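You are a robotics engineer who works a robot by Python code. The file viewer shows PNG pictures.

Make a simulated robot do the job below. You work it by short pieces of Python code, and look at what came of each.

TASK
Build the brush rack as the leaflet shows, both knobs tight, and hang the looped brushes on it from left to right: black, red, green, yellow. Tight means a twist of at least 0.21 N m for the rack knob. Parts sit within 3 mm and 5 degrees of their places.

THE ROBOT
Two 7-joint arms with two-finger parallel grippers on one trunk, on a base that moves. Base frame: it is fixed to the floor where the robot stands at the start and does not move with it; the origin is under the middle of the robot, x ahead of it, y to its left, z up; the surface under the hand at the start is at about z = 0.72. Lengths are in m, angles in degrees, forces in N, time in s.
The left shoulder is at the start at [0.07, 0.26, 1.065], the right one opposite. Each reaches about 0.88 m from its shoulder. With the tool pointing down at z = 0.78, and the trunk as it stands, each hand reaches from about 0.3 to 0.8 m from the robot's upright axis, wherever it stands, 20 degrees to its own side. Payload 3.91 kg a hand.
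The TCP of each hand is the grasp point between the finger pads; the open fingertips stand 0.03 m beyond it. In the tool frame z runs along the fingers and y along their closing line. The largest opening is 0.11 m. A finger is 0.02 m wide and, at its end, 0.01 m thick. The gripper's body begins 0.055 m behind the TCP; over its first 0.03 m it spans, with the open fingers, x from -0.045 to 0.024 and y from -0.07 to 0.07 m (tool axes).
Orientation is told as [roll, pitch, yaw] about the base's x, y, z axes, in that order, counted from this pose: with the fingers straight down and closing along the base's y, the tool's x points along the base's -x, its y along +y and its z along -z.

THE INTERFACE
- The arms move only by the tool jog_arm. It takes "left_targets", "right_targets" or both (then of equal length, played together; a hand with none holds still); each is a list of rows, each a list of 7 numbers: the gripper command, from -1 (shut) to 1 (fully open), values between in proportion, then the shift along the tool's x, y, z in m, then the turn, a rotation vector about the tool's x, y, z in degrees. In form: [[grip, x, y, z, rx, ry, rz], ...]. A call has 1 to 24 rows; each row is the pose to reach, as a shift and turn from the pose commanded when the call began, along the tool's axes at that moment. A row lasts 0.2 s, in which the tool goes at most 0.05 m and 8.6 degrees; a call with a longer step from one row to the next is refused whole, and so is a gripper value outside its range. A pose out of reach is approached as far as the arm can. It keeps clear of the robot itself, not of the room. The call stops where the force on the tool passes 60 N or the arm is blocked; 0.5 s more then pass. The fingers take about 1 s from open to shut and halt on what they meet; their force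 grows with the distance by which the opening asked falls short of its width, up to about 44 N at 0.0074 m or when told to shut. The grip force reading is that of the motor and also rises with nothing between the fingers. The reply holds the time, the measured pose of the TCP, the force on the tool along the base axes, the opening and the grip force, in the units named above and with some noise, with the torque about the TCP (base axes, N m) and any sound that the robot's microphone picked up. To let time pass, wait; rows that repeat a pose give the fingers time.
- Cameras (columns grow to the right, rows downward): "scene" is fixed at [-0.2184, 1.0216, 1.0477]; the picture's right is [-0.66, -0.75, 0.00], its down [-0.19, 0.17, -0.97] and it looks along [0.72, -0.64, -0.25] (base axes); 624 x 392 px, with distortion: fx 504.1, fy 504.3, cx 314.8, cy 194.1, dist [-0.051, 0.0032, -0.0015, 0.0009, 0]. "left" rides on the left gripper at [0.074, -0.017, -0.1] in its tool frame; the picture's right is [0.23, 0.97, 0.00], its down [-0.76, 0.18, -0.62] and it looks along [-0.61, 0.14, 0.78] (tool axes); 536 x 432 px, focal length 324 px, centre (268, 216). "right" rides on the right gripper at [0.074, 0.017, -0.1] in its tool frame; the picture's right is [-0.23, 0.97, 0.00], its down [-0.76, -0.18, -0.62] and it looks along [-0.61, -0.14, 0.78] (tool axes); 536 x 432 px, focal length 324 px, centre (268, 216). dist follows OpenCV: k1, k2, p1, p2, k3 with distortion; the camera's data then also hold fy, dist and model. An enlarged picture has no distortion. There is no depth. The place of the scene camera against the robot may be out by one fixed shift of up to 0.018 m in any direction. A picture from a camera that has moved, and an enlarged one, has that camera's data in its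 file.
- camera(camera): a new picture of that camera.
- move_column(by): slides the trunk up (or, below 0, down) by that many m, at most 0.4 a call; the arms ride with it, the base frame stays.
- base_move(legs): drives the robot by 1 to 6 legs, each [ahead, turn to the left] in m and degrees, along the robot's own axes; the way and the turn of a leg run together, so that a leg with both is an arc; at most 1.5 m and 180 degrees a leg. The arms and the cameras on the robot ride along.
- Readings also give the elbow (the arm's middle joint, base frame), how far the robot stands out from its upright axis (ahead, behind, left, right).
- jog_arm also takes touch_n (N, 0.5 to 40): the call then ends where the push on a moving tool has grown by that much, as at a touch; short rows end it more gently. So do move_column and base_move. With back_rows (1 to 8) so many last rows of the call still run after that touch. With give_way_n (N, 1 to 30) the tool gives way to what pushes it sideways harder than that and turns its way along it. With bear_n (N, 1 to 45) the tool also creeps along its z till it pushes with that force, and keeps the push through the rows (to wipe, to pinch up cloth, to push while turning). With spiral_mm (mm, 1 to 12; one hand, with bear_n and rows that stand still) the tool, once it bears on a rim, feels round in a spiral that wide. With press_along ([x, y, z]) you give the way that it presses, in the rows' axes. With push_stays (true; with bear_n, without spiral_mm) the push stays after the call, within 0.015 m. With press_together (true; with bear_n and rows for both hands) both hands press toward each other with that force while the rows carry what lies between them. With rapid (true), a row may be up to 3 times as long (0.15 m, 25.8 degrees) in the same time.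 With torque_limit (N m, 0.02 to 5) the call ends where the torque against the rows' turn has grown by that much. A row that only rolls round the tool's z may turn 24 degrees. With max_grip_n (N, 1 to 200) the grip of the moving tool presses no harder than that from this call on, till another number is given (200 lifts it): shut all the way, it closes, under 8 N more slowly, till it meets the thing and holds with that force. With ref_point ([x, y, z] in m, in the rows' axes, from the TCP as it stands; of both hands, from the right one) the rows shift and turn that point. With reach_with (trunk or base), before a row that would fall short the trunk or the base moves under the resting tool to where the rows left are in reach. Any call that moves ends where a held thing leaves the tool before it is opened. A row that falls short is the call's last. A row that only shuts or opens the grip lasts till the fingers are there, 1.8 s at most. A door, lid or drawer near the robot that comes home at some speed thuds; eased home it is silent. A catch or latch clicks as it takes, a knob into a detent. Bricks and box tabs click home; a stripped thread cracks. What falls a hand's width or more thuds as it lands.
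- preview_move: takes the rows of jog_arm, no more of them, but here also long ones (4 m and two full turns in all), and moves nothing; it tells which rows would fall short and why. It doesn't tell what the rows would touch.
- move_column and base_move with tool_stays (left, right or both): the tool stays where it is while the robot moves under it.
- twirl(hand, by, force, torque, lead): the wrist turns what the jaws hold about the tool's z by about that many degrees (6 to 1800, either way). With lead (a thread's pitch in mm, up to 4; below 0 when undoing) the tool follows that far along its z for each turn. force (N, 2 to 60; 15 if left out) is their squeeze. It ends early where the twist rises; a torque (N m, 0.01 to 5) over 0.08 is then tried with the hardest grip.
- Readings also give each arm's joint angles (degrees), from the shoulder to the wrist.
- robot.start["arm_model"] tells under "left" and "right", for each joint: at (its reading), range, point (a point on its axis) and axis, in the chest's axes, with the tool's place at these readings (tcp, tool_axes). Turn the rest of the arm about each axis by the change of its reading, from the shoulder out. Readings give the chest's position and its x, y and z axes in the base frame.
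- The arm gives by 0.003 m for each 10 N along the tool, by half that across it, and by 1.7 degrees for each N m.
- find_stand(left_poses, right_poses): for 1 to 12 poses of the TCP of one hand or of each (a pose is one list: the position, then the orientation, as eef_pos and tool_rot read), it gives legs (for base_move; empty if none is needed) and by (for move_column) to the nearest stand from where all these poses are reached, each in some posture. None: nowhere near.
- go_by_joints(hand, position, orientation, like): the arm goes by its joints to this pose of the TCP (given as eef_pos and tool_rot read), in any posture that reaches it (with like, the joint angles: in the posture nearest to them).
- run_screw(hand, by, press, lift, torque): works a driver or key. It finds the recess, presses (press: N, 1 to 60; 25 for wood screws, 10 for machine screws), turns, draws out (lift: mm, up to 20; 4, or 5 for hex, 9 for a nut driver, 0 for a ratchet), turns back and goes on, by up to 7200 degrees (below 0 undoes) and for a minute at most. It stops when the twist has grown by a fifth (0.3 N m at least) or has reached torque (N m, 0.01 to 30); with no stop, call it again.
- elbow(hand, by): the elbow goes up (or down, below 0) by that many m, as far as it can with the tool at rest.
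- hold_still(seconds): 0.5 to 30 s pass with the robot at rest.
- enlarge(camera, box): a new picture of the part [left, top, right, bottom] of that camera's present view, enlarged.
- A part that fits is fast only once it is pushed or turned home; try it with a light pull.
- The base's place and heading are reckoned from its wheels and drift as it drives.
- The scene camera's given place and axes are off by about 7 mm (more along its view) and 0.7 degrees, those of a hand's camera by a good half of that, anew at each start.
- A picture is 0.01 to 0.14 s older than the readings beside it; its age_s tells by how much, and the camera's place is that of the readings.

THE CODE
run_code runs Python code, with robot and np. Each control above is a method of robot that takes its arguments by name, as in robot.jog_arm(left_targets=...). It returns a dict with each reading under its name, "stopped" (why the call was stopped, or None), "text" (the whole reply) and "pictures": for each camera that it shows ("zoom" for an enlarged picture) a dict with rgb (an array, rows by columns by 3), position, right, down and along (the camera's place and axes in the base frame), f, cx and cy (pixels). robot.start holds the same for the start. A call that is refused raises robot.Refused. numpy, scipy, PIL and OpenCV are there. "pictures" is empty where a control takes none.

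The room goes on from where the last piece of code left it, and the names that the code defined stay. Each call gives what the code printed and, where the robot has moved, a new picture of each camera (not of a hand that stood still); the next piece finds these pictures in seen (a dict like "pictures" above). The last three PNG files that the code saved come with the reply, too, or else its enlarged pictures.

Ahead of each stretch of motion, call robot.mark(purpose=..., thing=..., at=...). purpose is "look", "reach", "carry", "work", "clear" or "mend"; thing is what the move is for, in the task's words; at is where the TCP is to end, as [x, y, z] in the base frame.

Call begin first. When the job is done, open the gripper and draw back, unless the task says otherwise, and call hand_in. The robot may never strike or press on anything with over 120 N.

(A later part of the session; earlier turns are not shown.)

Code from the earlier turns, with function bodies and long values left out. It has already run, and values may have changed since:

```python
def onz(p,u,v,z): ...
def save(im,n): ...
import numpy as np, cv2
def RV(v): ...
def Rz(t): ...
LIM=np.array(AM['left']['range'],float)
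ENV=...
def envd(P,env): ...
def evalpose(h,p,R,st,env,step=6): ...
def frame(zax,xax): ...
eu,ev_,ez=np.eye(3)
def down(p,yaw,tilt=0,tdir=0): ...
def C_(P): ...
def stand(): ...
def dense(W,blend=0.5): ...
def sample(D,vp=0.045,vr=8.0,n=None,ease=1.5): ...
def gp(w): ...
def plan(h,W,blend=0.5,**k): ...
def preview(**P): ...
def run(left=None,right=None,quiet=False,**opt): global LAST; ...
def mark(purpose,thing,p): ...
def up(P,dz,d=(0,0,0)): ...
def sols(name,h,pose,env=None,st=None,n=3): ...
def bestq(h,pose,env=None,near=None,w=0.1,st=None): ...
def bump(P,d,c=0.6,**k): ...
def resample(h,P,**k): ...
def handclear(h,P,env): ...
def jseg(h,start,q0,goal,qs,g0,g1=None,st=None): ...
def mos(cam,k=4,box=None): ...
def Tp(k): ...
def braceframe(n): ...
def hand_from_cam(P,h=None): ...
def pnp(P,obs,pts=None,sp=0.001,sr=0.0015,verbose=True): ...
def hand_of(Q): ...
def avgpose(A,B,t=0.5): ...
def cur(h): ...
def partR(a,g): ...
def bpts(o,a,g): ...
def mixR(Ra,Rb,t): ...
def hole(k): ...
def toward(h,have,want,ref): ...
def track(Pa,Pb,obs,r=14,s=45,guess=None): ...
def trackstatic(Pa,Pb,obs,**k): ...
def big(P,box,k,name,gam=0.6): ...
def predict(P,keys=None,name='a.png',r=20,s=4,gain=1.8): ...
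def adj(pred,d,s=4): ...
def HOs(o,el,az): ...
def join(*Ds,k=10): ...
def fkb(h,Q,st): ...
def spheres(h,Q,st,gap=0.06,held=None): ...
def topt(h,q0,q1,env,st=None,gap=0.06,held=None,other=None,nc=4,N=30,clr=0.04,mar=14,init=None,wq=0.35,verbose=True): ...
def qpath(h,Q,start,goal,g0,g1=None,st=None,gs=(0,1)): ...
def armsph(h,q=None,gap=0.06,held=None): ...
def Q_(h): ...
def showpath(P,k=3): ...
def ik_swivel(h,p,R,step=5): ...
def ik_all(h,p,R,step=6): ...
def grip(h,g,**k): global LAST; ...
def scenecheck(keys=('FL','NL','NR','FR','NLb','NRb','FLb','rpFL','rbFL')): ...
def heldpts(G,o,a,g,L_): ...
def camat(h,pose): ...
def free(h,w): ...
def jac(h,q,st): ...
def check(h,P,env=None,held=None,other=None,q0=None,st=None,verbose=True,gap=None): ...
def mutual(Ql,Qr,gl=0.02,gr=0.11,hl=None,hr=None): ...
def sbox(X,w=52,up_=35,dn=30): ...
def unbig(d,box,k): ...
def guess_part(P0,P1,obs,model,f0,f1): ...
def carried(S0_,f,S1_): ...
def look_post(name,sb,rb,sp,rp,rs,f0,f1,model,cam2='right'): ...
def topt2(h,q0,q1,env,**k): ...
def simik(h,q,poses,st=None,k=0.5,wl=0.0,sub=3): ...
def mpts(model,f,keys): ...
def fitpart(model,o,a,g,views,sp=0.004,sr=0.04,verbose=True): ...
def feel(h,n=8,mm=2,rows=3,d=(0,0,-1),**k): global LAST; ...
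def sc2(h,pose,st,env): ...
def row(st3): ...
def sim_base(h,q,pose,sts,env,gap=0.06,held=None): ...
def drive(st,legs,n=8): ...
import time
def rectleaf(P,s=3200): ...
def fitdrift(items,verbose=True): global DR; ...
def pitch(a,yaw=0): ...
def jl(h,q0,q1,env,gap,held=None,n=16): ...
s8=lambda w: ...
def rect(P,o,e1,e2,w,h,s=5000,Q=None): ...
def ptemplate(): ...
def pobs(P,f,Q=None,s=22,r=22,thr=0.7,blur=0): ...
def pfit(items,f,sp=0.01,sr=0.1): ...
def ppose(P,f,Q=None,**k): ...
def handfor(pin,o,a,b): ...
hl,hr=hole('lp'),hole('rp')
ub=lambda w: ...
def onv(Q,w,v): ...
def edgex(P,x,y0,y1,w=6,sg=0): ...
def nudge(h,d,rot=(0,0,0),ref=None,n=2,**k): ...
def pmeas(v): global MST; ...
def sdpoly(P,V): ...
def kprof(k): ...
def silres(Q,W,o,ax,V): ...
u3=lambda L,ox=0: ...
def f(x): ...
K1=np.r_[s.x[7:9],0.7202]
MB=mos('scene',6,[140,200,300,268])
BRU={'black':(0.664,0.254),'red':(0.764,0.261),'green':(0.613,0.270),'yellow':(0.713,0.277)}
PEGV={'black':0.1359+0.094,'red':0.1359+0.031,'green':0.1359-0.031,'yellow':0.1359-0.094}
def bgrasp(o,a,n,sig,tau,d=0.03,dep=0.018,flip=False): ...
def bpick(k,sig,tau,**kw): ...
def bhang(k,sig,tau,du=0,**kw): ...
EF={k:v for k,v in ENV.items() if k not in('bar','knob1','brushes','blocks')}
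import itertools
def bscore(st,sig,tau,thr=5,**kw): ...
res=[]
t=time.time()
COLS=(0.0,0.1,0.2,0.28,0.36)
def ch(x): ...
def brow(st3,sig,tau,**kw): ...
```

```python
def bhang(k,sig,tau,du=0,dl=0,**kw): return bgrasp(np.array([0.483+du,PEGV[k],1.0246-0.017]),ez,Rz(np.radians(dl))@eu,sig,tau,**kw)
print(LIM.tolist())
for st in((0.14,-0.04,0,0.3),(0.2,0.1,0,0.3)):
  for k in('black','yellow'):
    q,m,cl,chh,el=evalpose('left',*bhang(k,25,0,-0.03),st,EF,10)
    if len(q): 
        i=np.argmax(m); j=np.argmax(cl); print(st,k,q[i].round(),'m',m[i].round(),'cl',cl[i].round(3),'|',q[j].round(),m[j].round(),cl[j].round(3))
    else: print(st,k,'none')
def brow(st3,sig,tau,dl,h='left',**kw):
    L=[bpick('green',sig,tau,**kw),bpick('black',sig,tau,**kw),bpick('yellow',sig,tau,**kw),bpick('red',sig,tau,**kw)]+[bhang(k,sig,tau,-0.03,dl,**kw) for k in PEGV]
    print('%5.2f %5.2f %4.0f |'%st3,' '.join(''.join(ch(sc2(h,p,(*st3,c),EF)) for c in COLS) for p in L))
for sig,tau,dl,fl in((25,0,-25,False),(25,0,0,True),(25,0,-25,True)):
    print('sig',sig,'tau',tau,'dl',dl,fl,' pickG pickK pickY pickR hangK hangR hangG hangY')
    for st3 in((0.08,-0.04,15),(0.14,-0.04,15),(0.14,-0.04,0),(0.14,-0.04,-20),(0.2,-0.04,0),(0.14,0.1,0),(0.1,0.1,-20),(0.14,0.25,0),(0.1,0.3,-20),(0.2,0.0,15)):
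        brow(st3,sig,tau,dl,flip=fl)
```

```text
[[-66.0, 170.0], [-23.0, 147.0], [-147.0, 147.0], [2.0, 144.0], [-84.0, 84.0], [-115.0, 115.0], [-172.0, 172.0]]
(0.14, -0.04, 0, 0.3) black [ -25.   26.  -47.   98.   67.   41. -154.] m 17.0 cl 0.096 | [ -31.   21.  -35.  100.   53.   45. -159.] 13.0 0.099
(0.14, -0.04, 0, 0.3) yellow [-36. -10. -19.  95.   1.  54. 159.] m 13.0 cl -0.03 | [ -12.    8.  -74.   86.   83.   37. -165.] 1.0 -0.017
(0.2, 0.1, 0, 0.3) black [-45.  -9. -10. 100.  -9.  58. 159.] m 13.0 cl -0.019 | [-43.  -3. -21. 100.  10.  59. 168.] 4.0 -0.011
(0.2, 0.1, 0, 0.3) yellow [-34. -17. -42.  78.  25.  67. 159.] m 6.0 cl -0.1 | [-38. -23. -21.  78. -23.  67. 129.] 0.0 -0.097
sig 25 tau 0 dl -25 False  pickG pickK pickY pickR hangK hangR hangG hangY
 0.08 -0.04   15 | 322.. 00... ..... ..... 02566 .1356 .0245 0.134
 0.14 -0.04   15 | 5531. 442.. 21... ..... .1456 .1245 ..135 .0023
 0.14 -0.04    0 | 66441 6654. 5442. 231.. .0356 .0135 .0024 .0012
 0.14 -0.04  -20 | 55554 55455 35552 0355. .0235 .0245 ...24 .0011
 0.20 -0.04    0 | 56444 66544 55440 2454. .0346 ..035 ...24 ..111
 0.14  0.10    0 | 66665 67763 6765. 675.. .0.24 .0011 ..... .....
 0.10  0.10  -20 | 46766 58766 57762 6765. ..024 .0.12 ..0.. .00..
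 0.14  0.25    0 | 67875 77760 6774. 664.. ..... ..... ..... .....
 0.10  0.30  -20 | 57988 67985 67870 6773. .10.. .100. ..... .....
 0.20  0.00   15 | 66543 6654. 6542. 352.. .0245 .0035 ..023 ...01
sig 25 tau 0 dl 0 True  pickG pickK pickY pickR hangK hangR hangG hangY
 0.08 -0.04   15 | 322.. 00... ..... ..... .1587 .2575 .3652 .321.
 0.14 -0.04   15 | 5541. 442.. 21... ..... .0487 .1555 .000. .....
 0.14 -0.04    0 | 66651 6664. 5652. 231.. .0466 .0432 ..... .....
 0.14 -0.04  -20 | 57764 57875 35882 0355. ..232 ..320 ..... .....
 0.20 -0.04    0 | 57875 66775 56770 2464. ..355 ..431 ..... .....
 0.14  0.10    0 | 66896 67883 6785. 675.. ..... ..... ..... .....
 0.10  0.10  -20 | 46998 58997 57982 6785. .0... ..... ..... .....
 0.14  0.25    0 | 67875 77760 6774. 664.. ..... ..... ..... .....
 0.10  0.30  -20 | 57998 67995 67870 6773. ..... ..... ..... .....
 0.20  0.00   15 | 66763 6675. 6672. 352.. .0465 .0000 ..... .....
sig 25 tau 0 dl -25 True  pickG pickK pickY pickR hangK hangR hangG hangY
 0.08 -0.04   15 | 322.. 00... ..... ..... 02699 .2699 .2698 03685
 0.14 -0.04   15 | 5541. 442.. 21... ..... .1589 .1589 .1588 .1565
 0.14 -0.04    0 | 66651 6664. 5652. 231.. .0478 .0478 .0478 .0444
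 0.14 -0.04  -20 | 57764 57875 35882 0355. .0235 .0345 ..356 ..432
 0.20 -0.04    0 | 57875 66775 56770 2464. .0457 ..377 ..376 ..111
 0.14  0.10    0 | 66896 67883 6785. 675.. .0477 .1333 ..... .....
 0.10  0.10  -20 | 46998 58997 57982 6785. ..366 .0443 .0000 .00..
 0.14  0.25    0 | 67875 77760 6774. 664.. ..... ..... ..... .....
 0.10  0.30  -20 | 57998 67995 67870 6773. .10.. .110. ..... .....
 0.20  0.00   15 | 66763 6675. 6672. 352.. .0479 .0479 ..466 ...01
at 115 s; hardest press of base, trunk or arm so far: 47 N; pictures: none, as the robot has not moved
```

```python
def bscore(st,sig,dl,thr=10,**kw):
    m=99
    for ps in(bhang('yellow',sig,0,-0.03,dl,**kw),bpick('red',sig,0,**kw),bhang('green',sig,0,-0.03,dl,**kw),bhang('red',sig,0,-0.03,dl*0.8,**kw),bhang('black',sig,0,-0.03,dl*0.6,**kw),bpick('green',sig,0,**kw),bpick('yellow',sig,0,**kw)):
        m=min(m,sc2('left',ps,st,EF))
        if m<thr: break
    return m
res=[];t=time.time()
for sig,dl in((15,-30),(25,-30),(35,-30),(25,-20)):
    for u0,v0,ps,c in itertools.product((0.11,0.14,0.17,0.2,0.23),(-0.16,-0.12,-0.08,-0.04,0.0,0.04),(-30,-20,-10,0,10),(0.2,0.24,0.28,0.32)):
        m=bscore((u0,v0,ps,c),sig,dl,d=0.035)
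        if m>10: res.append((round(m),sig,dl,u0,v0,ps,c))
    print(sig,dl,round(time.time()-t),[(r_[0],)+r_[3:] for r_ in sorted([r_ for r_ in res if r_[1:3]==(sig,dl)],reverse=True)[:12]])
```

```text
15 -30 6 [(15, 0.2, -0.12, -10, 0.32), (14, 0.23, -0.12, -10, 0.32), (14, 0.23, -0.16, -10, 0.32), (14, 0.14, -0.08, -20, 0.32), (13, 0.23, -0.12, 0, 0.32), (13, 0.17, -0.12, -20, 0.32), (12, 0.23, -0.16, 0, 0.28), (12, 0.2, -0.08, -20, 0.32), (12, 0.2, -0.16, -10, 0.28), (12, 0.17, -0.08, -10, 0.32), (12, 0.17, -0.08, -20, 0.32), (12, 0.11, -0.04, -30, 0.32)]
25 -30 12 [(19, 0.23, -0.12, -10, 0.32), (16, 0.23, -0.16, -20, 0.32), (16, 0.2, -0.08, -10, 0.32), (16, 0.2, -0.08, -20, 0.32), (16, 0.2, -0.12, -20, 0.32), (16, 0.17, -0.08, -20, 0.32), (15, 0.23, -0.12, -20, 0.32), (15, 0.2, -0.12, -10, 0.28), (15, 0.14, -0.04, -30, 0.32), (14, 0.23, -0.08, -10, 0.32), (14, 0.23, -0.08, -20, 0.32), (14, 0.23, -0.12, -10, 0.28)]
35 -30 18 [(19, 0.23, -0.12, -10, 0.28), (17, 0.2, -0.08, -20, 0.28), (17, 0.2, -0.12, -20, 0.28), (17, 0.17, -0.08, -20, 0.28), (16, 0.23, -0.08, 0, 0.28), (16, 0.23, -0.08, -10, 0.28), (16, 0.23, -0.16, -20, 0.28), (16, 0.2, -0.08, -10, 0.28), (15, 0.23, -0.12, -10, 0.24), (15, 0.23, -0.12, -20, 0.28), (14, 0.23, -0.12, 0, 0.24), (14, 0.2, -0.12, -10, 0.24)]
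25 -20 22 [(18, 0.23, -0.12, -10, 0.32), (16, 0.2, -0.12, -20, 0.32), (14, 0.23, -0.12, -20, 0.32), (14, 0.23, -0.16, -20, 0.32), (13, 0.23, -0.16, -10, 0.28), (13, 0.17, -0.12, -20, 0.28), (12, 0.23, -0.12, -10, 0.28), (12, 0.2, -0.12, -10, 0.28), (12, 0.14, -0.08, -30, 0.28), (11, 0.23, -0.12, 0, 0.28), (11, 0.2, -0.12, -20, 0.28), (11, 0.2, -0.16, -10, 0.24)]
at 115 s; hardest press of base, trunk or arm so far: 47 N; pictures: none, as the robot has not moved
```

```python
ENV['pan']=EF['pan']; ENV['knob1']=([K1[0],K1[1],0.737],[0.014,0.014,0.017],None)
EK={k:v for k,v in ENV.items() if k!='knob1'}; EBr={k:v for k,v in ENV.items() if k!='bar'}
for c in(0.268,0.24,0.22):
    st=(*stand()[:3],c); print('col',c)
    for yaw in(-90,-30,180): sols('knob pick %d'%yaw,'left',down(K1+[0,0,0.036],yaw),EK,st,2)
    for yaw in(-90,180): sols('knob put %d'%yaw,'left',down([*hl[:2],1.0356+0.036+0.012],yaw),EF,st,3)
    sols('bar pick','right',down([0.613,-0.362,0.7535],180),EBr,st,2); sols('bar put','right',down([0.508,0.136,1.09],90),EBr,st,3)
```

```text
col 0.268
knob pick -90 none
knob pick -30 none
knob pick 180 none
knob put -90     hand 0.069 [113, 22, -123, 110, -60, 11, 69] 24 | 
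knob put 180     hand 0.069 [113, 23, -124, 110, -60, 12, -21] 23 | 
bar pick         hand 0.018 [57, 51, -105, 77, -46, -11, -50] 38 | [12, 9, 36, 75, -58, -89, -143] 26 | 
bar put          hand 0.137 [105, -9, -107, 90, -70, 15, 115] 14 | 
col 0.24
knob pick -90    hand 0.067 [44, 11, 12, 29, 0, -74, -122] 14 | 
knob pick -30    hand 0.066 [44, 11, 12, 29, 0, -74, -62] 14 | 
knob pick 180    hand 0.064 [44, 11, 11, 29, -1, -74, 149] 14 | 
knob put -90     hand 0.069 [116, 23, -123, 111, -61, 15, 69] 23 | 
knob put 180     hand 0.069 [116, 23, -123, 111, -61, 15, -21] 23 | 
bar pick         hand 0.018 [61, 53, -107, 83, -48, -12, -47] 36 | [71, -2, 126, 82, 51, -14, 24] 21 | 
bar put          hand 0.137 [109, -9, -106, 91, -70, 19, 116] 14 | 
col 0.22
knob pick -90    hand 0.067 [41, 11, 12, 38, 0, -80, -121] 23 | [69, 17, -141, 22, -40, 37, 17] 6 | 
knob pick -30    hand 0.066 [41, 11, 12, 38, 0, -80, -61] 23 | [69, 17, -141, 22, -40, 37, 77] 6 | 
knob pick 180    hand 0.064 [41, 11, 12, 38, -1, -80, 149] 23 | [70, 17, -141, 23, -39, 37, -72] 6 | 
knob put -90     hand 0.069 [119, 23, -122, 111, -62, 17, 69] 22 | 
knob put 180     hand 0.069 [119, 23, -122, 111, -62, 17, -21] 22 | 
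bar pick         hand 0.018 [65, 55, -109, 87, -49, -12, -45] 35 | [74, -3, 125, 86, 53, -14, 22] 20 | 
bar put          hand 0.137 [113, -9, -107, 91, -68, 22, 117] 14 |
at 115 s; hardest press of base, trunk or arm so far: 47 N; pictures: none, as the robot has not moved
```

```python
p,R=cur('left'); g0=gp(0.080); back=(p+[-0.05,0,0.002],R,g0)
qb=simik('left',Q_('left'),[back])[-1]
GL=down(K1+[0,0,0.036+0.105],-90); q1=bestq('left',GL,ENV,np.array([55,40,-70,50,-65,-15,-10]),0.5); print(q1.round())
Ql=topt2('left',qb,q1,ENV,gap=0.08)
Dl=join(dense([(p,R,g0),back]),qpath('left',Ql,back,GL,g0,gp(0.05),gs=(0.3,0.9)),k=6); Pl=sample(Dl); Q,d,m=check('left',Pl); print(Q[::3].round().astype(int).tolist())
st=(*stand()[:3],0.22); Pd=sample(dense([(*up(GL,-0.048),0),(*down(K1+[0,0,0.036],-90),0)])); check('left',Pd,EK,q0=Q[-1],st=st)
GRr=down([0.613,-0.362,0.875],180); q1=bestq('right',GRr,ENV,np.array([80,55,-115,95,-54,-10,-38]),0.2); print(q1.round())
Qr_=topt2('right',Q_('right'),q1,ENV,gap=0.09,clr=0.055)
Pr=sample(qpath('right',Qr_,cur('right'),GRr,1,gp(0.05),gs=(0.1,0.8))); Q,d,m=check('right',Pr); print(Q[::3].round().astype(int).tolist())
Pd=sample(dense([(*up(GRr,-0.048),0),(*down([0.613,-0.362,0.7535],180),0)])); check('right',Pd,EBr,q0=Q[-1],st=st)
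```

```text
[  77.   25. -123.   37.  -55.   21.    7.]
topt cost 11.9  min clr(mid) 0.039  margin 14  len 0.49 rot 121
check left rows 19 end q [ 67.  21. -61.   9. -71. -22. -36.] margin 7 (j4)
   arm [137, 165, 174, 181, 187, 192, 197, 206, 215, 221, 233, 238, 223, 213, 208, 208, 204, 197, 179]
   hand [31, 35, 44, 52, 60, 67, 73, 81, 85, 80, 84, 94, 108, 122, 135, 150, 160, 162, 163]
   fing [2, 16, 31, 42, 41, 41, 39, 52, 64, 53, 48, 49, 48, 49, 56, 65, 74, 76, 78]
[[-7, 9, -50, 80, 38, 17, -77], [-10, 27, -48, 90, 31, 25, -60], [-4, 45, -43, 92, 15, 16, -37], [15, 53, -47, 83, -10, 6, -28], [36, 46, -53, 73, -36, -13, -21], [53, 38, -58, 60, -62, -26, -11], [67, 21, -61, 9, -71, -22, -36]]
check left rows 3 end q [ 56.  19. -15.   9. -44. -56. -75.] margin 6 (j4)
   arm [154, 149, 146]
   hand [110, 79, 67]
   fing [34, 7, 0]
[  80.   59. -118.   98.  -54.  -10.  -37.]
topt cost 5.5  min clr(mid) 0.055  margin 16  len 0.26 rot 122
check right rows 17 end q [ 67.  61. -98.  97. -63. -14. -41.] margin 21 (j5)
   arm [76, 66, 58, 50, 45, 40, 37, 35, 33, 33, 33, 33, 34, 36, 41, 47, 50]
   hand [101, 105, 101, 97, 93, 90, 87, 85, 85, 83, 74, 66, 59, 55, 57, 62, 65]
   fing [69, 76, 73, 71, 70, 71, 69, 66, 65, 64, 64, 64, 68, 73, 64, 54, 51]
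[[53, 53, -121, 95, 1, 28, -148], [54, 59, -115, 101, -7, 15, -130], [56, 62, -109, 105, -19, 2, -109], [59, 64, -104, 107, -32, -9, -86], [63, 64, -100, 107, -48, -15, -62], [67, 62, -98, 99, -62, -14, -43]]
check right rows 4 end q [ 59.  56. -99.  86. -54. -14. -48.] margin 22 (j5)
   arm [52, 60, 69, 72]
   hand [48, 35, 23, 18]
   fing [26, 18, 12, 3]
at 115 s; hardest press of base, trunk or arm so far: 47 N; pictures: none, as the robot has not moved
```

```python
def worst(h,P,env=None,st=None):
    env={k:(env or ENV)[k] for k in('side','sill')}; out=[]
    for ps in P:
        q,m,cl,chh,el=evalpose(h,ps[0],ps[1],st or stand(),env,10)
        ok=el[:,2]>el[:,2].mean()-0.03 if len(q) else []
        out.append(int(((el[ok,1]-0.068)+0.645).min()*1000) if len(q) and ok.any() else None)
    print('   worst elbow-wall',out)
def robust(h,P,env=None,held=None,q0=None,st=None,gap=0.06):
    for k in(0.05,0.5,1.5):
        Q=simik(h,Q_(h) if q0 is None else q0,P,st or stand(),k,0,sub=2); S,r_,_,_=spheres(h,Q,st or stand(),gap,held); d=envd(S,env or ENV)-r_
        print('   k',k,'arm min %.3f'%d[:,:5].min(),'end',Q[-1].round(),'margin',np.minimum(Q-LIM[:,0],LIM[:,1]-Q).min(0).round())
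GRr=down([0.613,-0.362,0.83],180); q1=bestq('right',GRr,ENV,np.array([70,57,-110,92,-54,-10,-42]),0.2)
Qr_=topt2('right',Q_('right'),q1,ENV,gap=0.09,clr=0.05)
Pr=sample(qpath('right',Qr_,cur('right'),GRr,1,gp(0.05),gs=(0.0,0.7))); Q,d,m=check('right',Pr); showpath(Pr); worst('right',Pr[::2]); robust('right',Pr); qR=Q[-1]
GL=down([K1[0]-0.01,K1[1]-0.005,0.905],-90); q1=bestq('left',GL,ENV,np.array([55,40,-70,50,-65,-15,-10]),0.5); print(q1.round())
Ql=topt2('left',qb,q1,ENV,gap=0.08)
Dl=join(dense([(p,R,g0),back]),qpath('left',Ql,back,GL,g0,gp(0.05),gs=(0.3,0.9)),k=6); Pl=sample(Dl); Q,d,m=check('left',Pl); robust('left',Pl)
for c in(0.2,0.18):
    st=(*stand()[:3],c); Pd=sample(dense([(*up(GL,c-0.268),0),(*down(K1+[0,0,0.036],-90),0)])); check('left',Pd,EK,q0=Q[-1],st=st)
```

```text
topt cost 6.2  min clr(mid) 0.050  margin 23  len 0.26 rot 125
check right rows 18 end q [ 62.  58. -98.  90. -58. -15. -45.] margin 24 (j7)
   arm [78, 73, 70, 67, 63, 60, 58, 57, 54, 51, 46, 42, 40, 39, 41, 46, 57, 62]
   hand [101, 101, 90, 77, 68, 62, 59, 60, 63, 64, 62, 59, 56, 53, 50, 50, 54, 54]
   fing [68, 73, 66, 60, 56, 54, 54, 56, 59, 63, 64, 65, 64, 58, 56, 56, 38, 33]
[ 0.453 -0.171  0.821] z [-0.29  0.82 -0.49] x [-0.13  0.47  0.87] 0.97
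[ 0.494 -0.197  0.817] z [-0.23  0.76 -0.6 ] x [0.18 0.64 0.74] 0.67
[ 0.523 -0.226  0.819] z [-0.2   0.66 -0.72] x [0.48 0.71 0.51] 0.37
[ 0.536 -0.249  0.826] z [-0.12  0.48 -0.87] x [0.7  0.66 0.27] 0.11
[ 0.55  -0.29   0.834] z [-0.02  0.29 -0.96] x [0.89 0.45 0.12] -0.09
[ 0.583 -0.341  0.833] z [ 0.02  0.08 -1.  ] x [0.99 0.14 0.03] -0.09
[ 0.613 -0.362  0.83 ] z [ 0. -0. -1.] x [ 1. -0. -0.] -0.09
   worst elbow-wall [52, 50, 48, 46, 43, 37, 30, 33, 51]
   k 0.05 arm min 0.047 end [  71.   57. -113.   91.  -51.  -11.  -42.] margin [99. 76. 25. 39. 33. 87. 25.]
   k 0.5 arm min 0.039 end [ 62.  58. -98.  90. -58. -15. -45.] margin [108.  76.  26.  40.  26.  87.  24.]
   k 1.5 arm min 0.034 end [ 55.  58. -87.  90. -62. -17. -48.] margin [115.  76.  28.  40.  22.  87.  24.]
[ 73.  32. -88.  43. -74.  -4.  -6.]
topt cost 7.1  min clr(mid) 0.040  margin 10  len 0.46 rot 94
check left rows 15 end q [ 67.  31. -64.  37. -81. -22. -16.] margin 3 (j5)
   arm [137, 172, 201, 220, 230, 234, 239, 250, 235, 223, 220, 224, 233, 230, 223]
   hand [31, 38, 55, 69, 80, 89, 101, 107, 115, 131, 148, 166, 181, 193, 197]
   fing [2, 16, 33, 46, 45, 42, 39, 56, 66, 72, 85, 94, 102, 114, 118]
   k 0.05 arm min 0.137 end [ 66.  31. -60.  36. -82. -25. -17.] margin [52. 32. 87. 34.  2. 90. 94.]
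   k 0.5 arm min 0.137 end [ 67.  31. -64.  37. -81. -22. -16.] margin [53. 32. 83. 35.  3. 91. 94.]
   k 1.5 arm min 0.137 end [ 68.  32. -71.  39. -80. -17. -13.] margin [53. 32. 76. 37.  4. 92. 94.]
check left rows 4 end q [  69.   17. -126.   17.  -54.   30.    1.] margin 5 (j5)
   arm [187, 161, 97, 103]
   hand [135, 106, 78, 67]
   fing [53, 30, 5, 0]
check left rows 3 end q [ 61.  22. -34.  11. -63. -45. -52.] margin 5 (j4)
   arm [179, 121, 144]
   hand [113, 80, 67]
   fing [34, 6, 0]
at 115 s; hardest press of base, trunk or arm so far: 47 N; pictures: none, as the robot has not moved
```

```python
GL=down([0.513,0.515,0.84],-90); q1=bestq('left',GL,ENV,np.array([55,40,-70,50,-65,-15,-10]),0.5)
Ql=topt2('left',qb,q1,ENV,gap=0.08)
Dl=join(dense([(p,R,g0),back]),qpath('left',Ql,back,GL,g0,gp(0.05),gs=(0.3,0.9)),k=4); Pl=sample(Dl,n=len(Pr)); Q,d,m=check('left',Pl); showpath(Pl[:5],1)
assert d[3:,2].min()>0.025 and d[:,1].min()>0.025
preview(left=Pl,right=Pr)
mark('clear','panel',back[0]); grip('left',g0)
mark('reach','top bar',[0.613,-0.362,0.7535]); r=run(left=Pl,right=Pr)
MR27=mos('right',4); ML27=mos('left',4); save(cv2.resize(MR27['rgb'],None,fx=.8,fy=.8,interpolation=cv2.INTER_AREA),'a.png')
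```

```text
topt cost 6.3  min clr(mid) 0.039  margin 12  len 0.41 rot 92
check left rows 18 end q [ 54.  36. -58.  49. -77. -27. -13.] margin 7 (j5)
   arm [135, 162, 189, 209, 223, 230, 234, 238, 242, 248, 243, 231, 221, 215, 214, 217, 217, 215]
   hand [31, 34, 49, 63, 73, 81, 88, 94, 100, 106, 112, 115, 120, 127, 137, 142, 140, 140]
   fing [1, 13, 27, 40, 48, 43, 41, 41, 42, 56, 52, 46, 48, 53, 58, 58, 54, 54]
[0.477 0.139 0.82 ] z [ 1.    0.01 -0.01] x [-0.01  1.    0.  ] 0.45
[0.444 0.142 0.822] z [ 1.    0.   -0.01] x [-0.  1. -0.] 0.45
[0.425 0.168 0.835] z [ 1.   -0.01 -0.05] x [ 0.01  1.   -0.01] 0.45
[0.413 0.201 0.842] z [ 0.99 -0.05 -0.12] x [ 0.04  1.   -0.03] 0.45
[0.407 0.237 0.844] z [ 0.97 -0.08 -0.22] x [ 0.07  1.   -0.05] 0.45
[0.407 0.237 0.844] z [ 0.97 -0.08 -0.22] x [ 0.07  1.   -0.05] 0.45
preview: every row is in reach
left T [0.4888 0.14   0.8186] z [ 1.    -0.001 -0.007] x [0.001 1.    0.001] F [-0.2  0.6  0.8] Tq [ 0.03 -0.01 -0.03] gap 0.0802 gf 0.0 q [-5.3, 7.9, -50.0, 78.0, 36.6, 16.6, -76.6]
clock 115.9 stopped None ["left joints allow a turn about the tool's z of: [120.0, -170.0]", 'hardest press of base, trunk or arm so far: 47 N', 'stops so far: 1']
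left T [0.5127 0.5165 0.8429] z [ 0.002  0.004 -1.   ] x [0.002 1.    0.004] F [ 0.8  0.5 -0.6] Tq [-0.01 -0.01 -0.01] gap 0.0503 gf 0.1 q [53.1, 35.5, -53.5, 49.2, -78.4, -30.0, -14.7]
right T [ 0.6136 -0.3616  0.8313] z [ 0.002  0.003 -1.   ] x [1.    0.003 0.002] F [-0.4  0.  -1. ] Tq [-0.01 -0.01 -0.04] gap 0.0497 gf 0.2 q [71.4, 56.7, -113.8, 91.6, -50.4, -11.1, -41.6]
clock 120.5 stopped None ["left joints allow a turn about the tool's z of: [200.0, -360.0]", "right joints allow a turn about the tool's z of: [220.0, -140.0]", 'hardest press of base, trunk or arm so far: 47 N', 'stops so far: 1']
at 121 s; hardest press of base, trunk or arm so far: 47 N; pictures: scene, right, left, a.png
```

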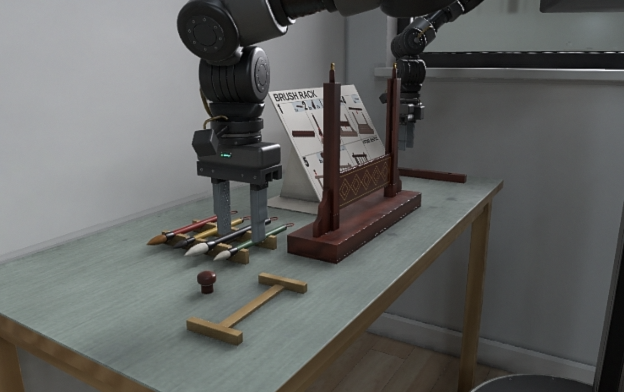

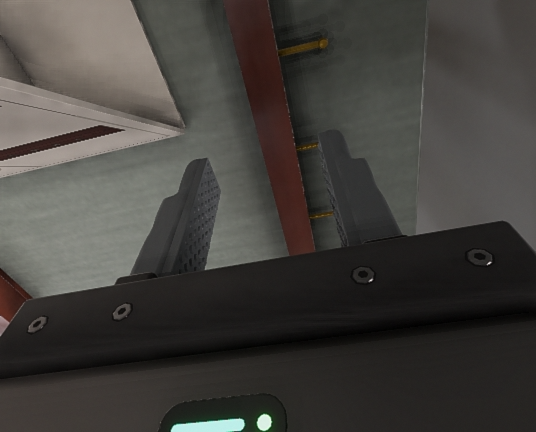

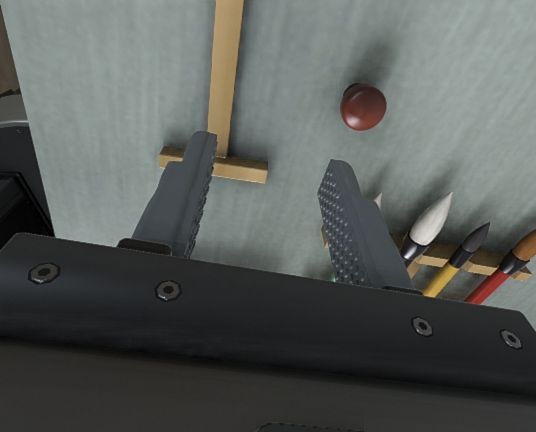

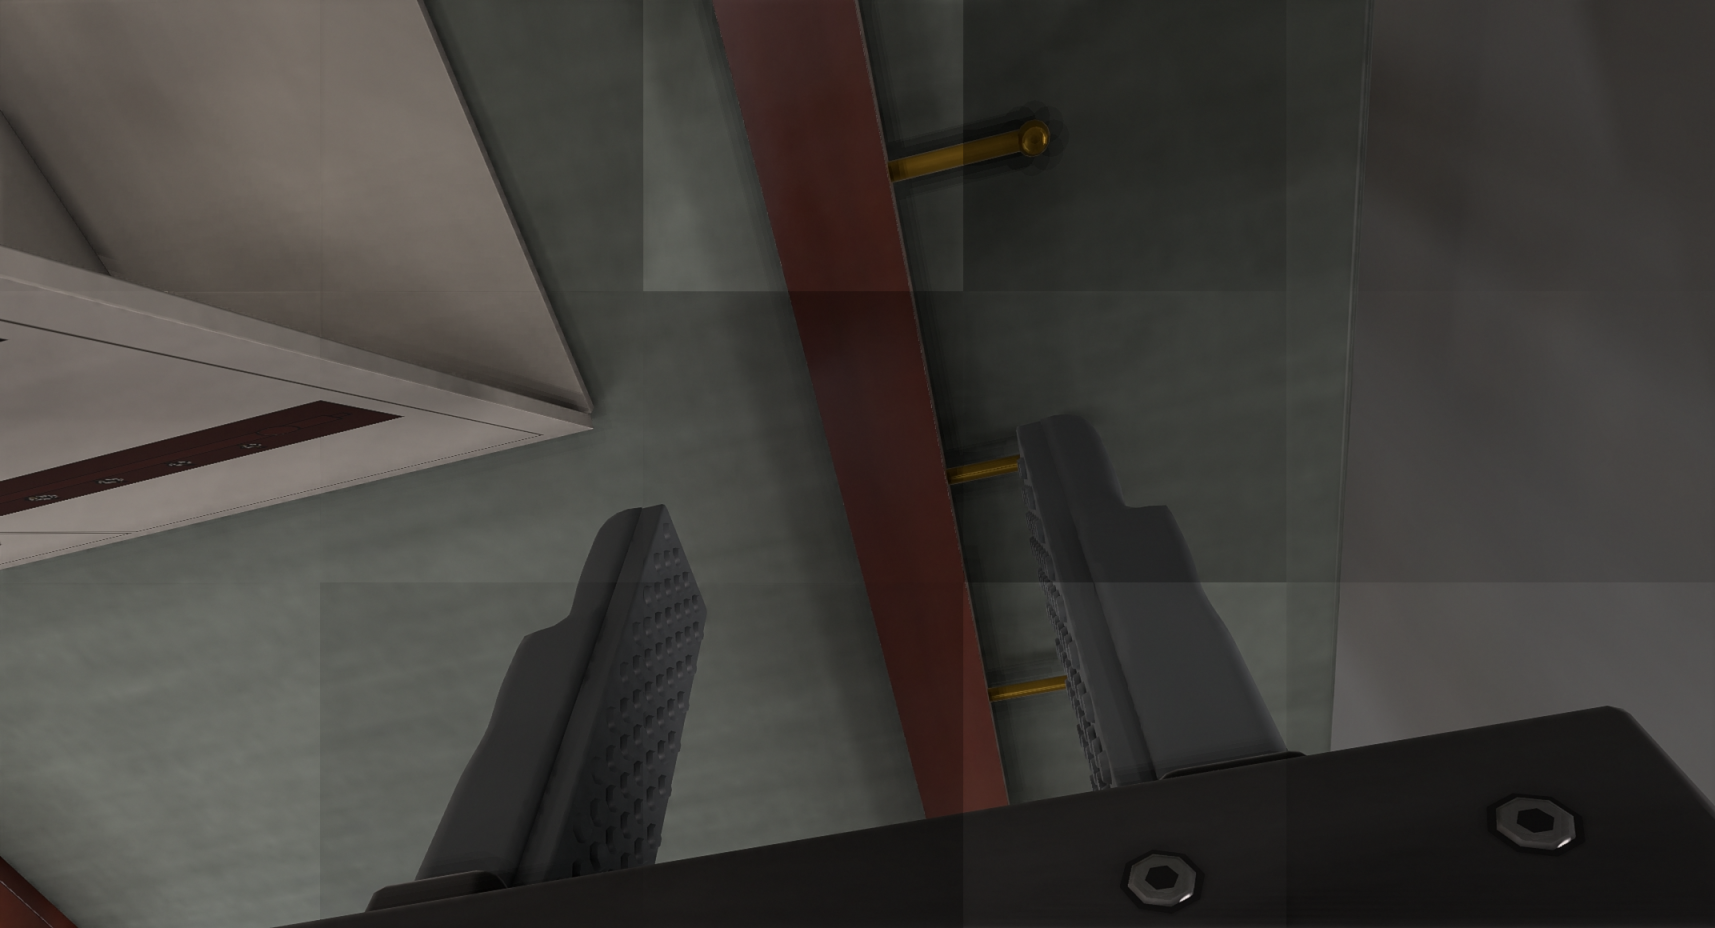

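```python
Q=C_(MR27)
for w in((715,2),(858,2),(790,290),(913,290),(863,582),(966,582),(926,815),(1008,800)): print(w,onz(Q,*s8(w),0.7419)[:2].round(4))
for w in((892,171),(950,476),(991,694),(1034,139),(1015,464),(1065,682)): print('peg',w,onz(Q,*s8(w),0.731)[:2].round(4))
print('lfR',onz(Q,*s8((594,428)),0.7257).round(4),Tp('lfR').round(4))
A=rect(MR27,[0.60,-0.362,0.731],eu,ev_,0.24,0.1,6000); save((255*(A/255)**0.6).astype(np.uint8),'a.png')
M=scenecheck()
```

```text
(715, 2) [ 0.6763 -0.3533]
(858, 2) [ 0.6712 -0.3753]
(790, 290) [ 0.631 -0.353]
(913, 290) [ 0.6259 -0.375 ]
(863, 582) [ 0.5666 -0.3518]
(966, 582) [ 0.5615 -0.374 ]
(926, 815) [ 0.4924 -0.3516]
(1008, 800) [ 0.4931 -0.3735]
peg (892, 171) [ 0.644  -0.3751]
peg (950, 476) [ 0.582  -0.3747]
peg (991, 694) [ 0.5202 -0.3742]
peg (1034, 139) [ 0.6433 -0.4009]
peg (1015, 464) [ 0.5817 -0.3889]
peg (1065, 682) [ 0.5199 -0.3929]
lfR [ 0.608  -0.3014  0.7257] [ 0.6079 -0.3018  0.7257]
{'FL': [-0.2, 0.1], 'NL': [-0.4, -0.2], 'NLb': [-0.2, -0.2], 'NRb': [-0.0, 0.0], 'FLb': [-0.2, -0.3]}
at 121 s; hardest press of base, trunk or arm so far: 47 N; pictures: a.png
```

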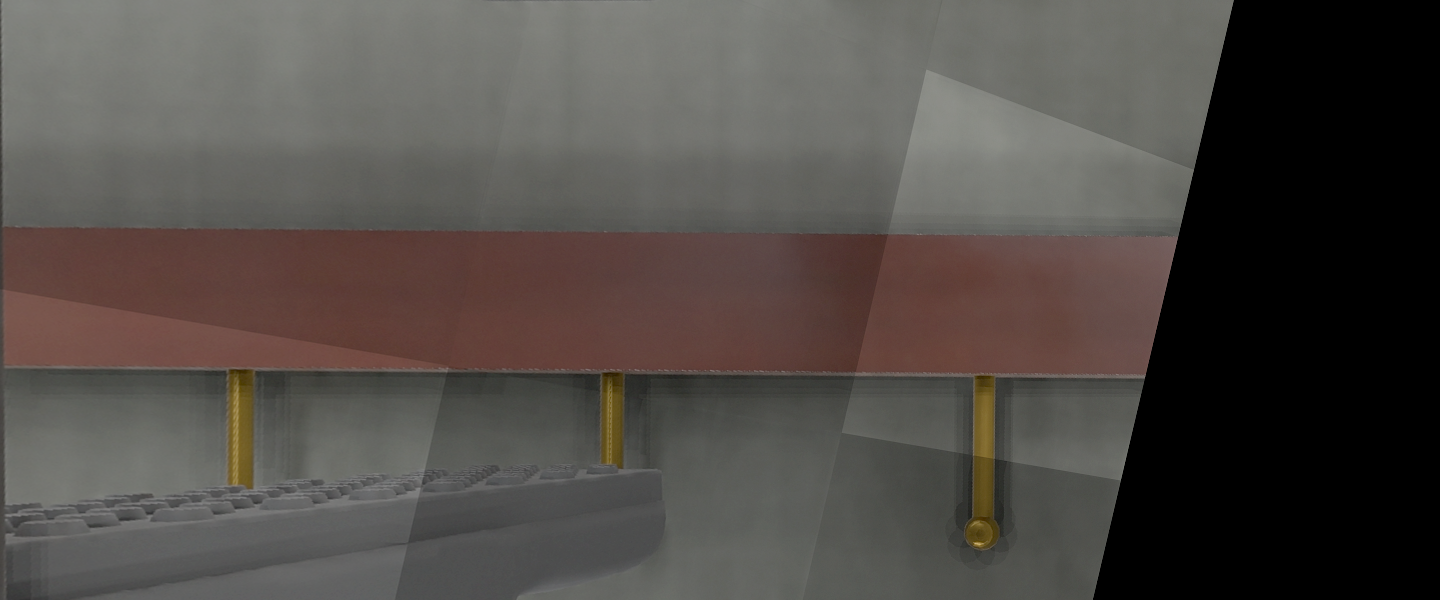

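```python
Gb=down([0.613,-0.3637,0.7555],180-0.55)
Pd=plan('right',[(*Gb,gp(0.042))],vp=0.03); check('right',Pd,EBr)
mark('reach','top bar',Gb[0]); r=run(right=Pd)
p,R=cur('right'); print((p-Gb[0])*1000)
if abs(p[1]-Gb[0][1])<0.004 and r['stopped'] is None: r=grip('right',-1)
MR28=mos('right',3); save((255*(MR28['rgb']/255)**0.6).astype(np.uint8),'a.png')
```

```text
check right rows 5 end q [  59.   51. -109.   78.  -44.  -10.  -48.] margin 34 (j5)
   arm [72, 78, 86, 93, 96]
   hand [51, 42, 32, 22, 19]
   fing [30, 25, 21, 12, 5]
right T [ 0.6112 -0.3649  0.7548] z [ 0.001 -0.003 -1.   ] x [ 1.    -0.008  0.001] F [-0.2  0.7  0.2] Tq [0.01 0.05 0.02] gap 0.043 gf 0.2 q [62.6, 49.9, -116.3, 78.5, -40.5, -8.7, -45.1]
clock 122.0 stopped None ["right joints allow a turn about the tool's z of: [240.0, -140.0]", 'hardest press of base, trunk or arm so far: 47 N', 'stops so far: 1']
[-1.7974 -1.1947 -0.7466]
right T [ 0.6116 -0.3651  0.7544] z [ 0.001 -0.003 -1.   ] x [ 1.    -0.008  0.001] F [-0.8 -0.1 -0.2] Tq [-0.01 -0.01  0.  ] gap 0.0213 gf 43.9 q [62.6, 49.9, -116.2, 78.3, -40.5, -8.6, -45.2]
clock 123.0 stopped None ["right joints allow a turn about the tool's z of: [240.0, -140.0]", 'hardest press of base, trunk or arm so far: 47 N', 'stops so far: 1']
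at 123 s; hardest press of base, trunk or arm so far: 47 N; pictures: scene, right, a.png
```

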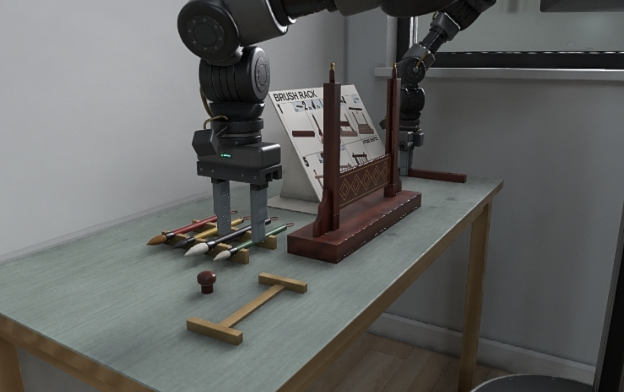

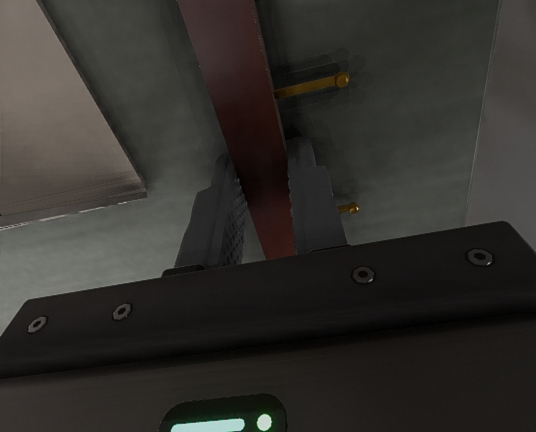

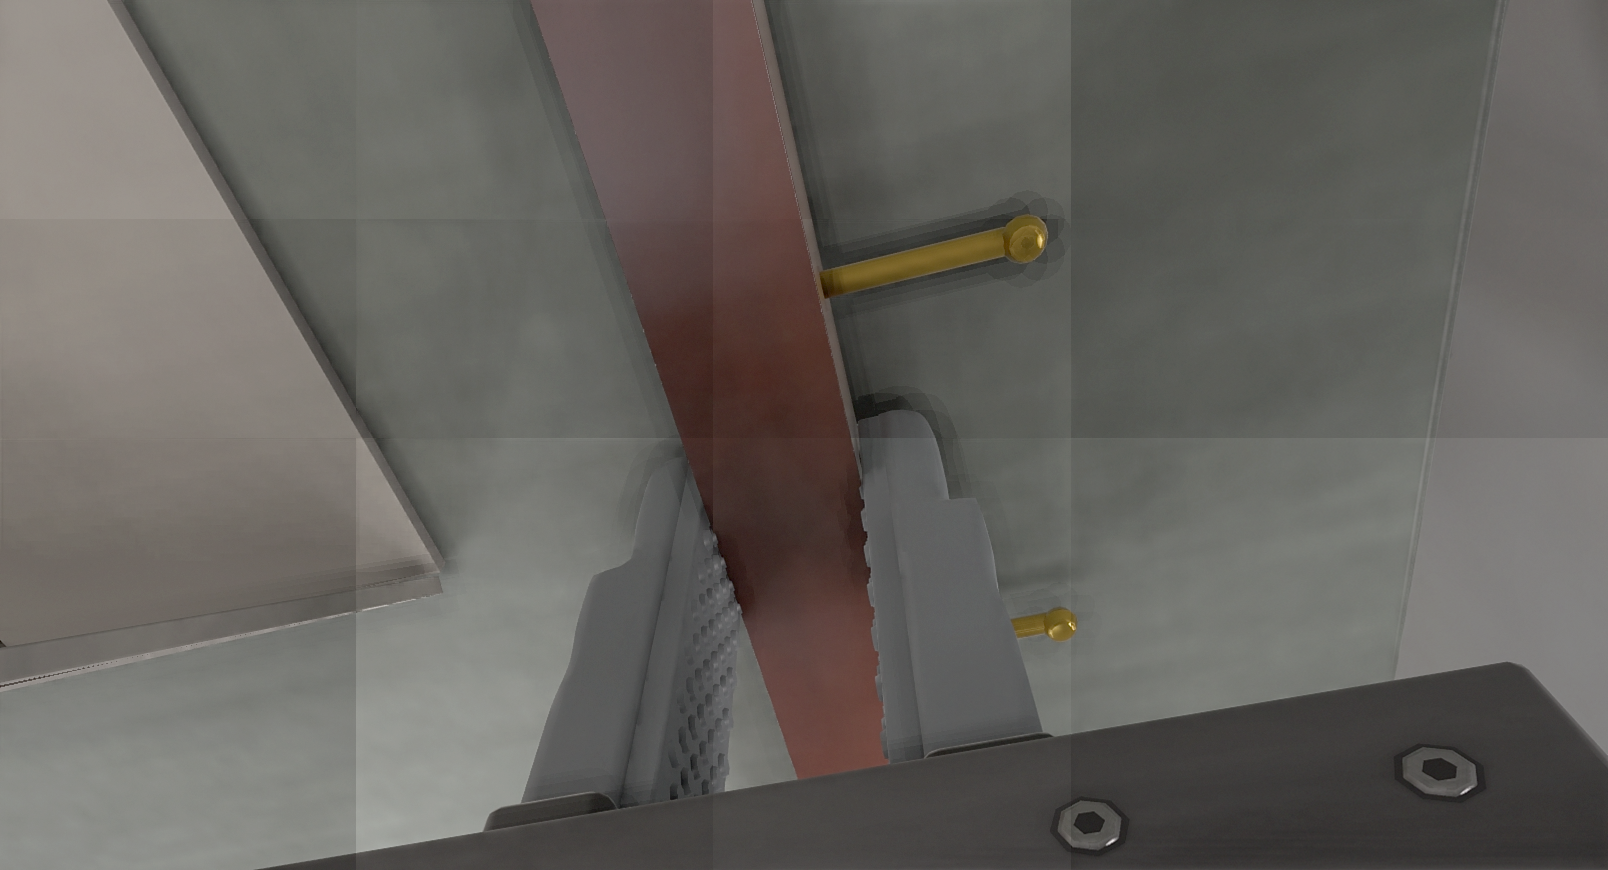

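```python
Q=C_(MR28); p,R=MR28['hand']; tl=lambda X:(R.T@(X-p)*1000).round(1)
for w in((828,283),(1000,245),(1025,239),(1020,627),(1060,624)): print('peg',w,tl(onz(Q,*w,0.731)),tl(onz(Q,*w,0.732)))
for w in((533,2),(753,2),(680,435),(799,778),(886,762),(852,435)): print('edge',w,tl(onz(Q,*w,0.7419)))
HB=np.array([[x,0,0.0235,0.0135] for x in np.linspace(-0.172,0.172,19)]+[[x,0.034,0.0225,0.005] for x in(-0.093,-0.031,0.031,0.093)])
ENV.pop('bar',None)
Gb=cur('right'); Gbt=down([0.5079,0.1359,1.0466+0.008+0.0345],90)
W=[(*up(Gb,0.05),-1),(*down([0.53,-0.29,0.86],150),-1),(*down([0.45,-0.13,1.0],100),-1),(*down([0.46,0.08,1.125],90),-1),(*up(Gbt,0.02),-1),(*Gbt,-1)]
Pc=plan('right',W,blend=[(.7,.4),(.5,.5),(.5,.5),(0.5,0.5),(.5,.7)],vp=0.04,vr=7); Q4,_,_=check('right',Pc,held=HB,gap=0.022,other=armsph('left',gap=0.05)); worst('right',Pc[::2]); robust('right',Pc,held=HB); showpath(Pc); preview(right=Pc)
```

```text
peg (828, 283) [31.1 12.3 23.4] [31.4 12.4 22.4]
peg (1000, 245) [30.6 34.7 23.5] [31.  34.6 22.5]
peg (1025, 239) [30.6 37.8 23.5] [31.  37.7 22.5]
peg (1020, 627) [-31.   31.1  23.4] [-30.2  31.1  22.4]
peg (1060, 624) [-31.9  37.6  23.4] [-31.1  37.5  22.4]
edge (533, 2) [ 68.8 -10.2  12.5]
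edge (753, 2) [63.6 11.6 12.6]
edge (680, 435) [ 19.8 -10.4  12.5]
edge (799, 778) [-46.2 -10.2  12.4]
edge (886, 762) [-45.9   5.1  12.4]
edge (852, 435) [14.5 11.7 12.5]
check right rows 22 end q [ 107.  -10. -109.   91.  -68.   16.  116.] margin 4 (j5)
   arm [94, 79, 71, 69, 72, 79, 90, 107, 129, 155, 187, 188, 195, 207, 223, 240, 259, 276, 293, 300, 291, 281]
   hand [26, 45, 61, 73, 90, 109, 131, 147, 145, 126, 105, 82, 64, 59, 57, 70, 89, 109, 132, 150, 147, 136]
   fing [16, 35, 45, 62, 81, 100, 119, 136, 154, 150, 143, 125, 97, 69, 41, 17, 15, 37, 69, 99, 116, 115]
   held [12, 43, 34, 30, 31, 37, 48, 63, 82, 101, 80, 62, 49, 41, 34, 30, 27, 31, 38, 34, 18, 6]
   other [672, 681, 685, 686, 684, 644, 605, 568, 531, 497, 462, 426, 392, 361, 332, 304, 280, 247, 217, 183, 155, 151]
   worst elbow-wall [75, 57, 61, 97, 141, 218, 312, 367, 407, 446, 485]
   k 0.05 arm min 0.073 end [ 101.   -8. -101.   89.  -78.   11.  113.] margin [67. 15. 31.  7.  3. 90. 43.]
   k 0.5 arm min 0.069 end [ 107.  -10. -109.   91.  -68.   16.  116.] margin [61. 13. 33.  7.  4. 89. 43.]
   k 1.5 arm min 0.065 end [ 108.  -10. -111.   91.  -65.   17.  117.] margin [58. 13. 34.  7.  7. 89. 42.]
[ 0.612 -0.365  0.767] z [ 0. -0. -1.] x [ 1.   -0.01  0.  ] -1.0
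[ 0.567 -0.324  0.835] z [ 0. -0. -1.] x [ 0.96 -0.29  0.  ] -1.0
[ 0.522 -0.267  0.881] z [-0. -0. -1.] x [ 0.8 -0.6  0. ] -1.0
[ 0.487 -0.204  0.935] z [ 0.  0. -1.] x [ 0.55 -0.84  0.  ] -1.0
[ 0.461 -0.121  1.   ] z [ 0.  0. -1.] x [ 0.25 -0.97  0.  ] -1.0
[ 0.455 -0.024  1.063] z [ 0.  0. -1.] x [ 0.09 -1.    0.  ] -1.0
[0.469 0.077 1.114] z [ 0.  0. -1.] x [ 0.01 -1.    0.  ] -1.0
[0.508 0.136 1.089] z [ 0.  0. -1.] x [-0. -1.  0.] -1.0
[0.508 0.136 1.089] z [ 0.  0. -1.] x [-0. -1.  0.] -1.0
preview: every row is in reach
at 123 s; hardest press of base, trunk or arm so far: 47 N; pictures: scene
```

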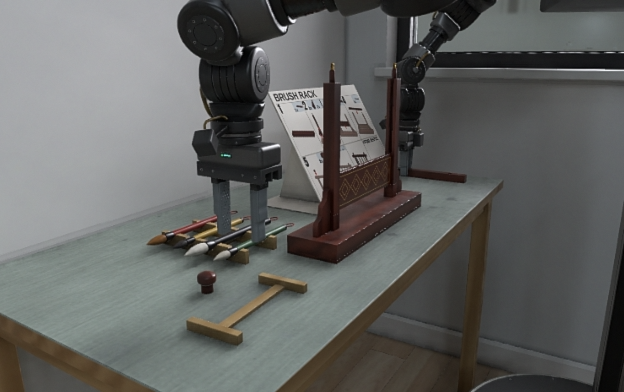

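```python
W=[(*up(Gb,0.06),-1),(*down([0.53,-0.29,0.87],150),-1),(*down([0.455,-0.13,1.04],102),-1),(*down([0.475,0.03,1.13],90),-1),(*up(Gbt,0.03),-1),(*Gbt,-1)]
Pc=plan('right',W,blend=[(.7,.4),(.5,.5),(.5,.5),(0.5,0.5),(.5,.7)],vp=0.04,vr=7); Q4,d,m=check('right',Pc,held=HB,gap=0.022); robust('right',Pc,held=HB); r=preview(right=Pc)
assert d[2:-2,:4].min()>0.025 and 'every row' in r['text']
mark('carry','top bar',Gbt[0]); r=run(right=Pc)
MSB=mos('scene',6,[296,25,426,105]); big(MSB,[0,0,780,480],2,'b.png')
MR29=mos('right',3); save((255*(MR29['rgb']/255)**0.6).astype(np.uint8),'a.png')
```

```text
check right rows 21 end q [ 107.  -10. -110.   91.  -67.   16.  116.] margin 4 (j5)
   arm [94, 77, 68, 67, 69, 77, 91, 110, 135, 167, 204, 224, 237, 252, 267, 282, 293, 301, 302, 292, 281]
   hand [26, 45, 62, 75, 93, 115, 140, 158, 140, 119, 101, 90, 89, 89, 98, 114, 127, 140, 152, 148, 136]
   fing [17, 36, 47, 65, 86, 107, 127, 148, 167, 163, 141, 114, 86, 55, 28, 28, 43, 69, 97, 117, 115]
   held [13, 44, 35, 32, 34, 41, 52, 70, 94, 94, 72, 54, 41, 30, 26, 31, 39, 42, 37, 19, 6]
   k 0.05 arm min 0.070 end [ 102.   -9. -102.   89.  -76.   12.  113.] margin [66. 14. 31.  4.  3. 91. 45.]
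   k 0.5 arm min 0.067 end [ 107.  -10. -110.   91.  -67.   16.  116.] margin [60. 13. 33.  5.  4. 91. 44.]
   k 1.5 arm min 0.062 end [ 108.  -10. -111.   91.  -65.   17.  117.] margin [57. 13. 35.  5.  6. 90. 44.]
preview: every row is in reach
right T [0.5151 0.1398 1.0899] z [-0.004 -0.002 -1.   ] x [-0.005 -1.     0.002] F [ 0.4 -0.7 -1.7] Tq [ 0.03 -0.01  0.  ] gap 0.0213 gf 44.0 q [107.1, -10.3, -110.9, 88.7, -66.3, 17.6, 115.3]
clock 127.7 stopped None ["right joints allow a turn about the tool's z of: [60.0, -180.0]", 'hardest press of base, trunk or arm so far: 47 N', 'stops so far: 1']
at 128 s; hardest press of base, trunk or arm so far: 47 N; pictures: scene, right, b.png, a.png
```

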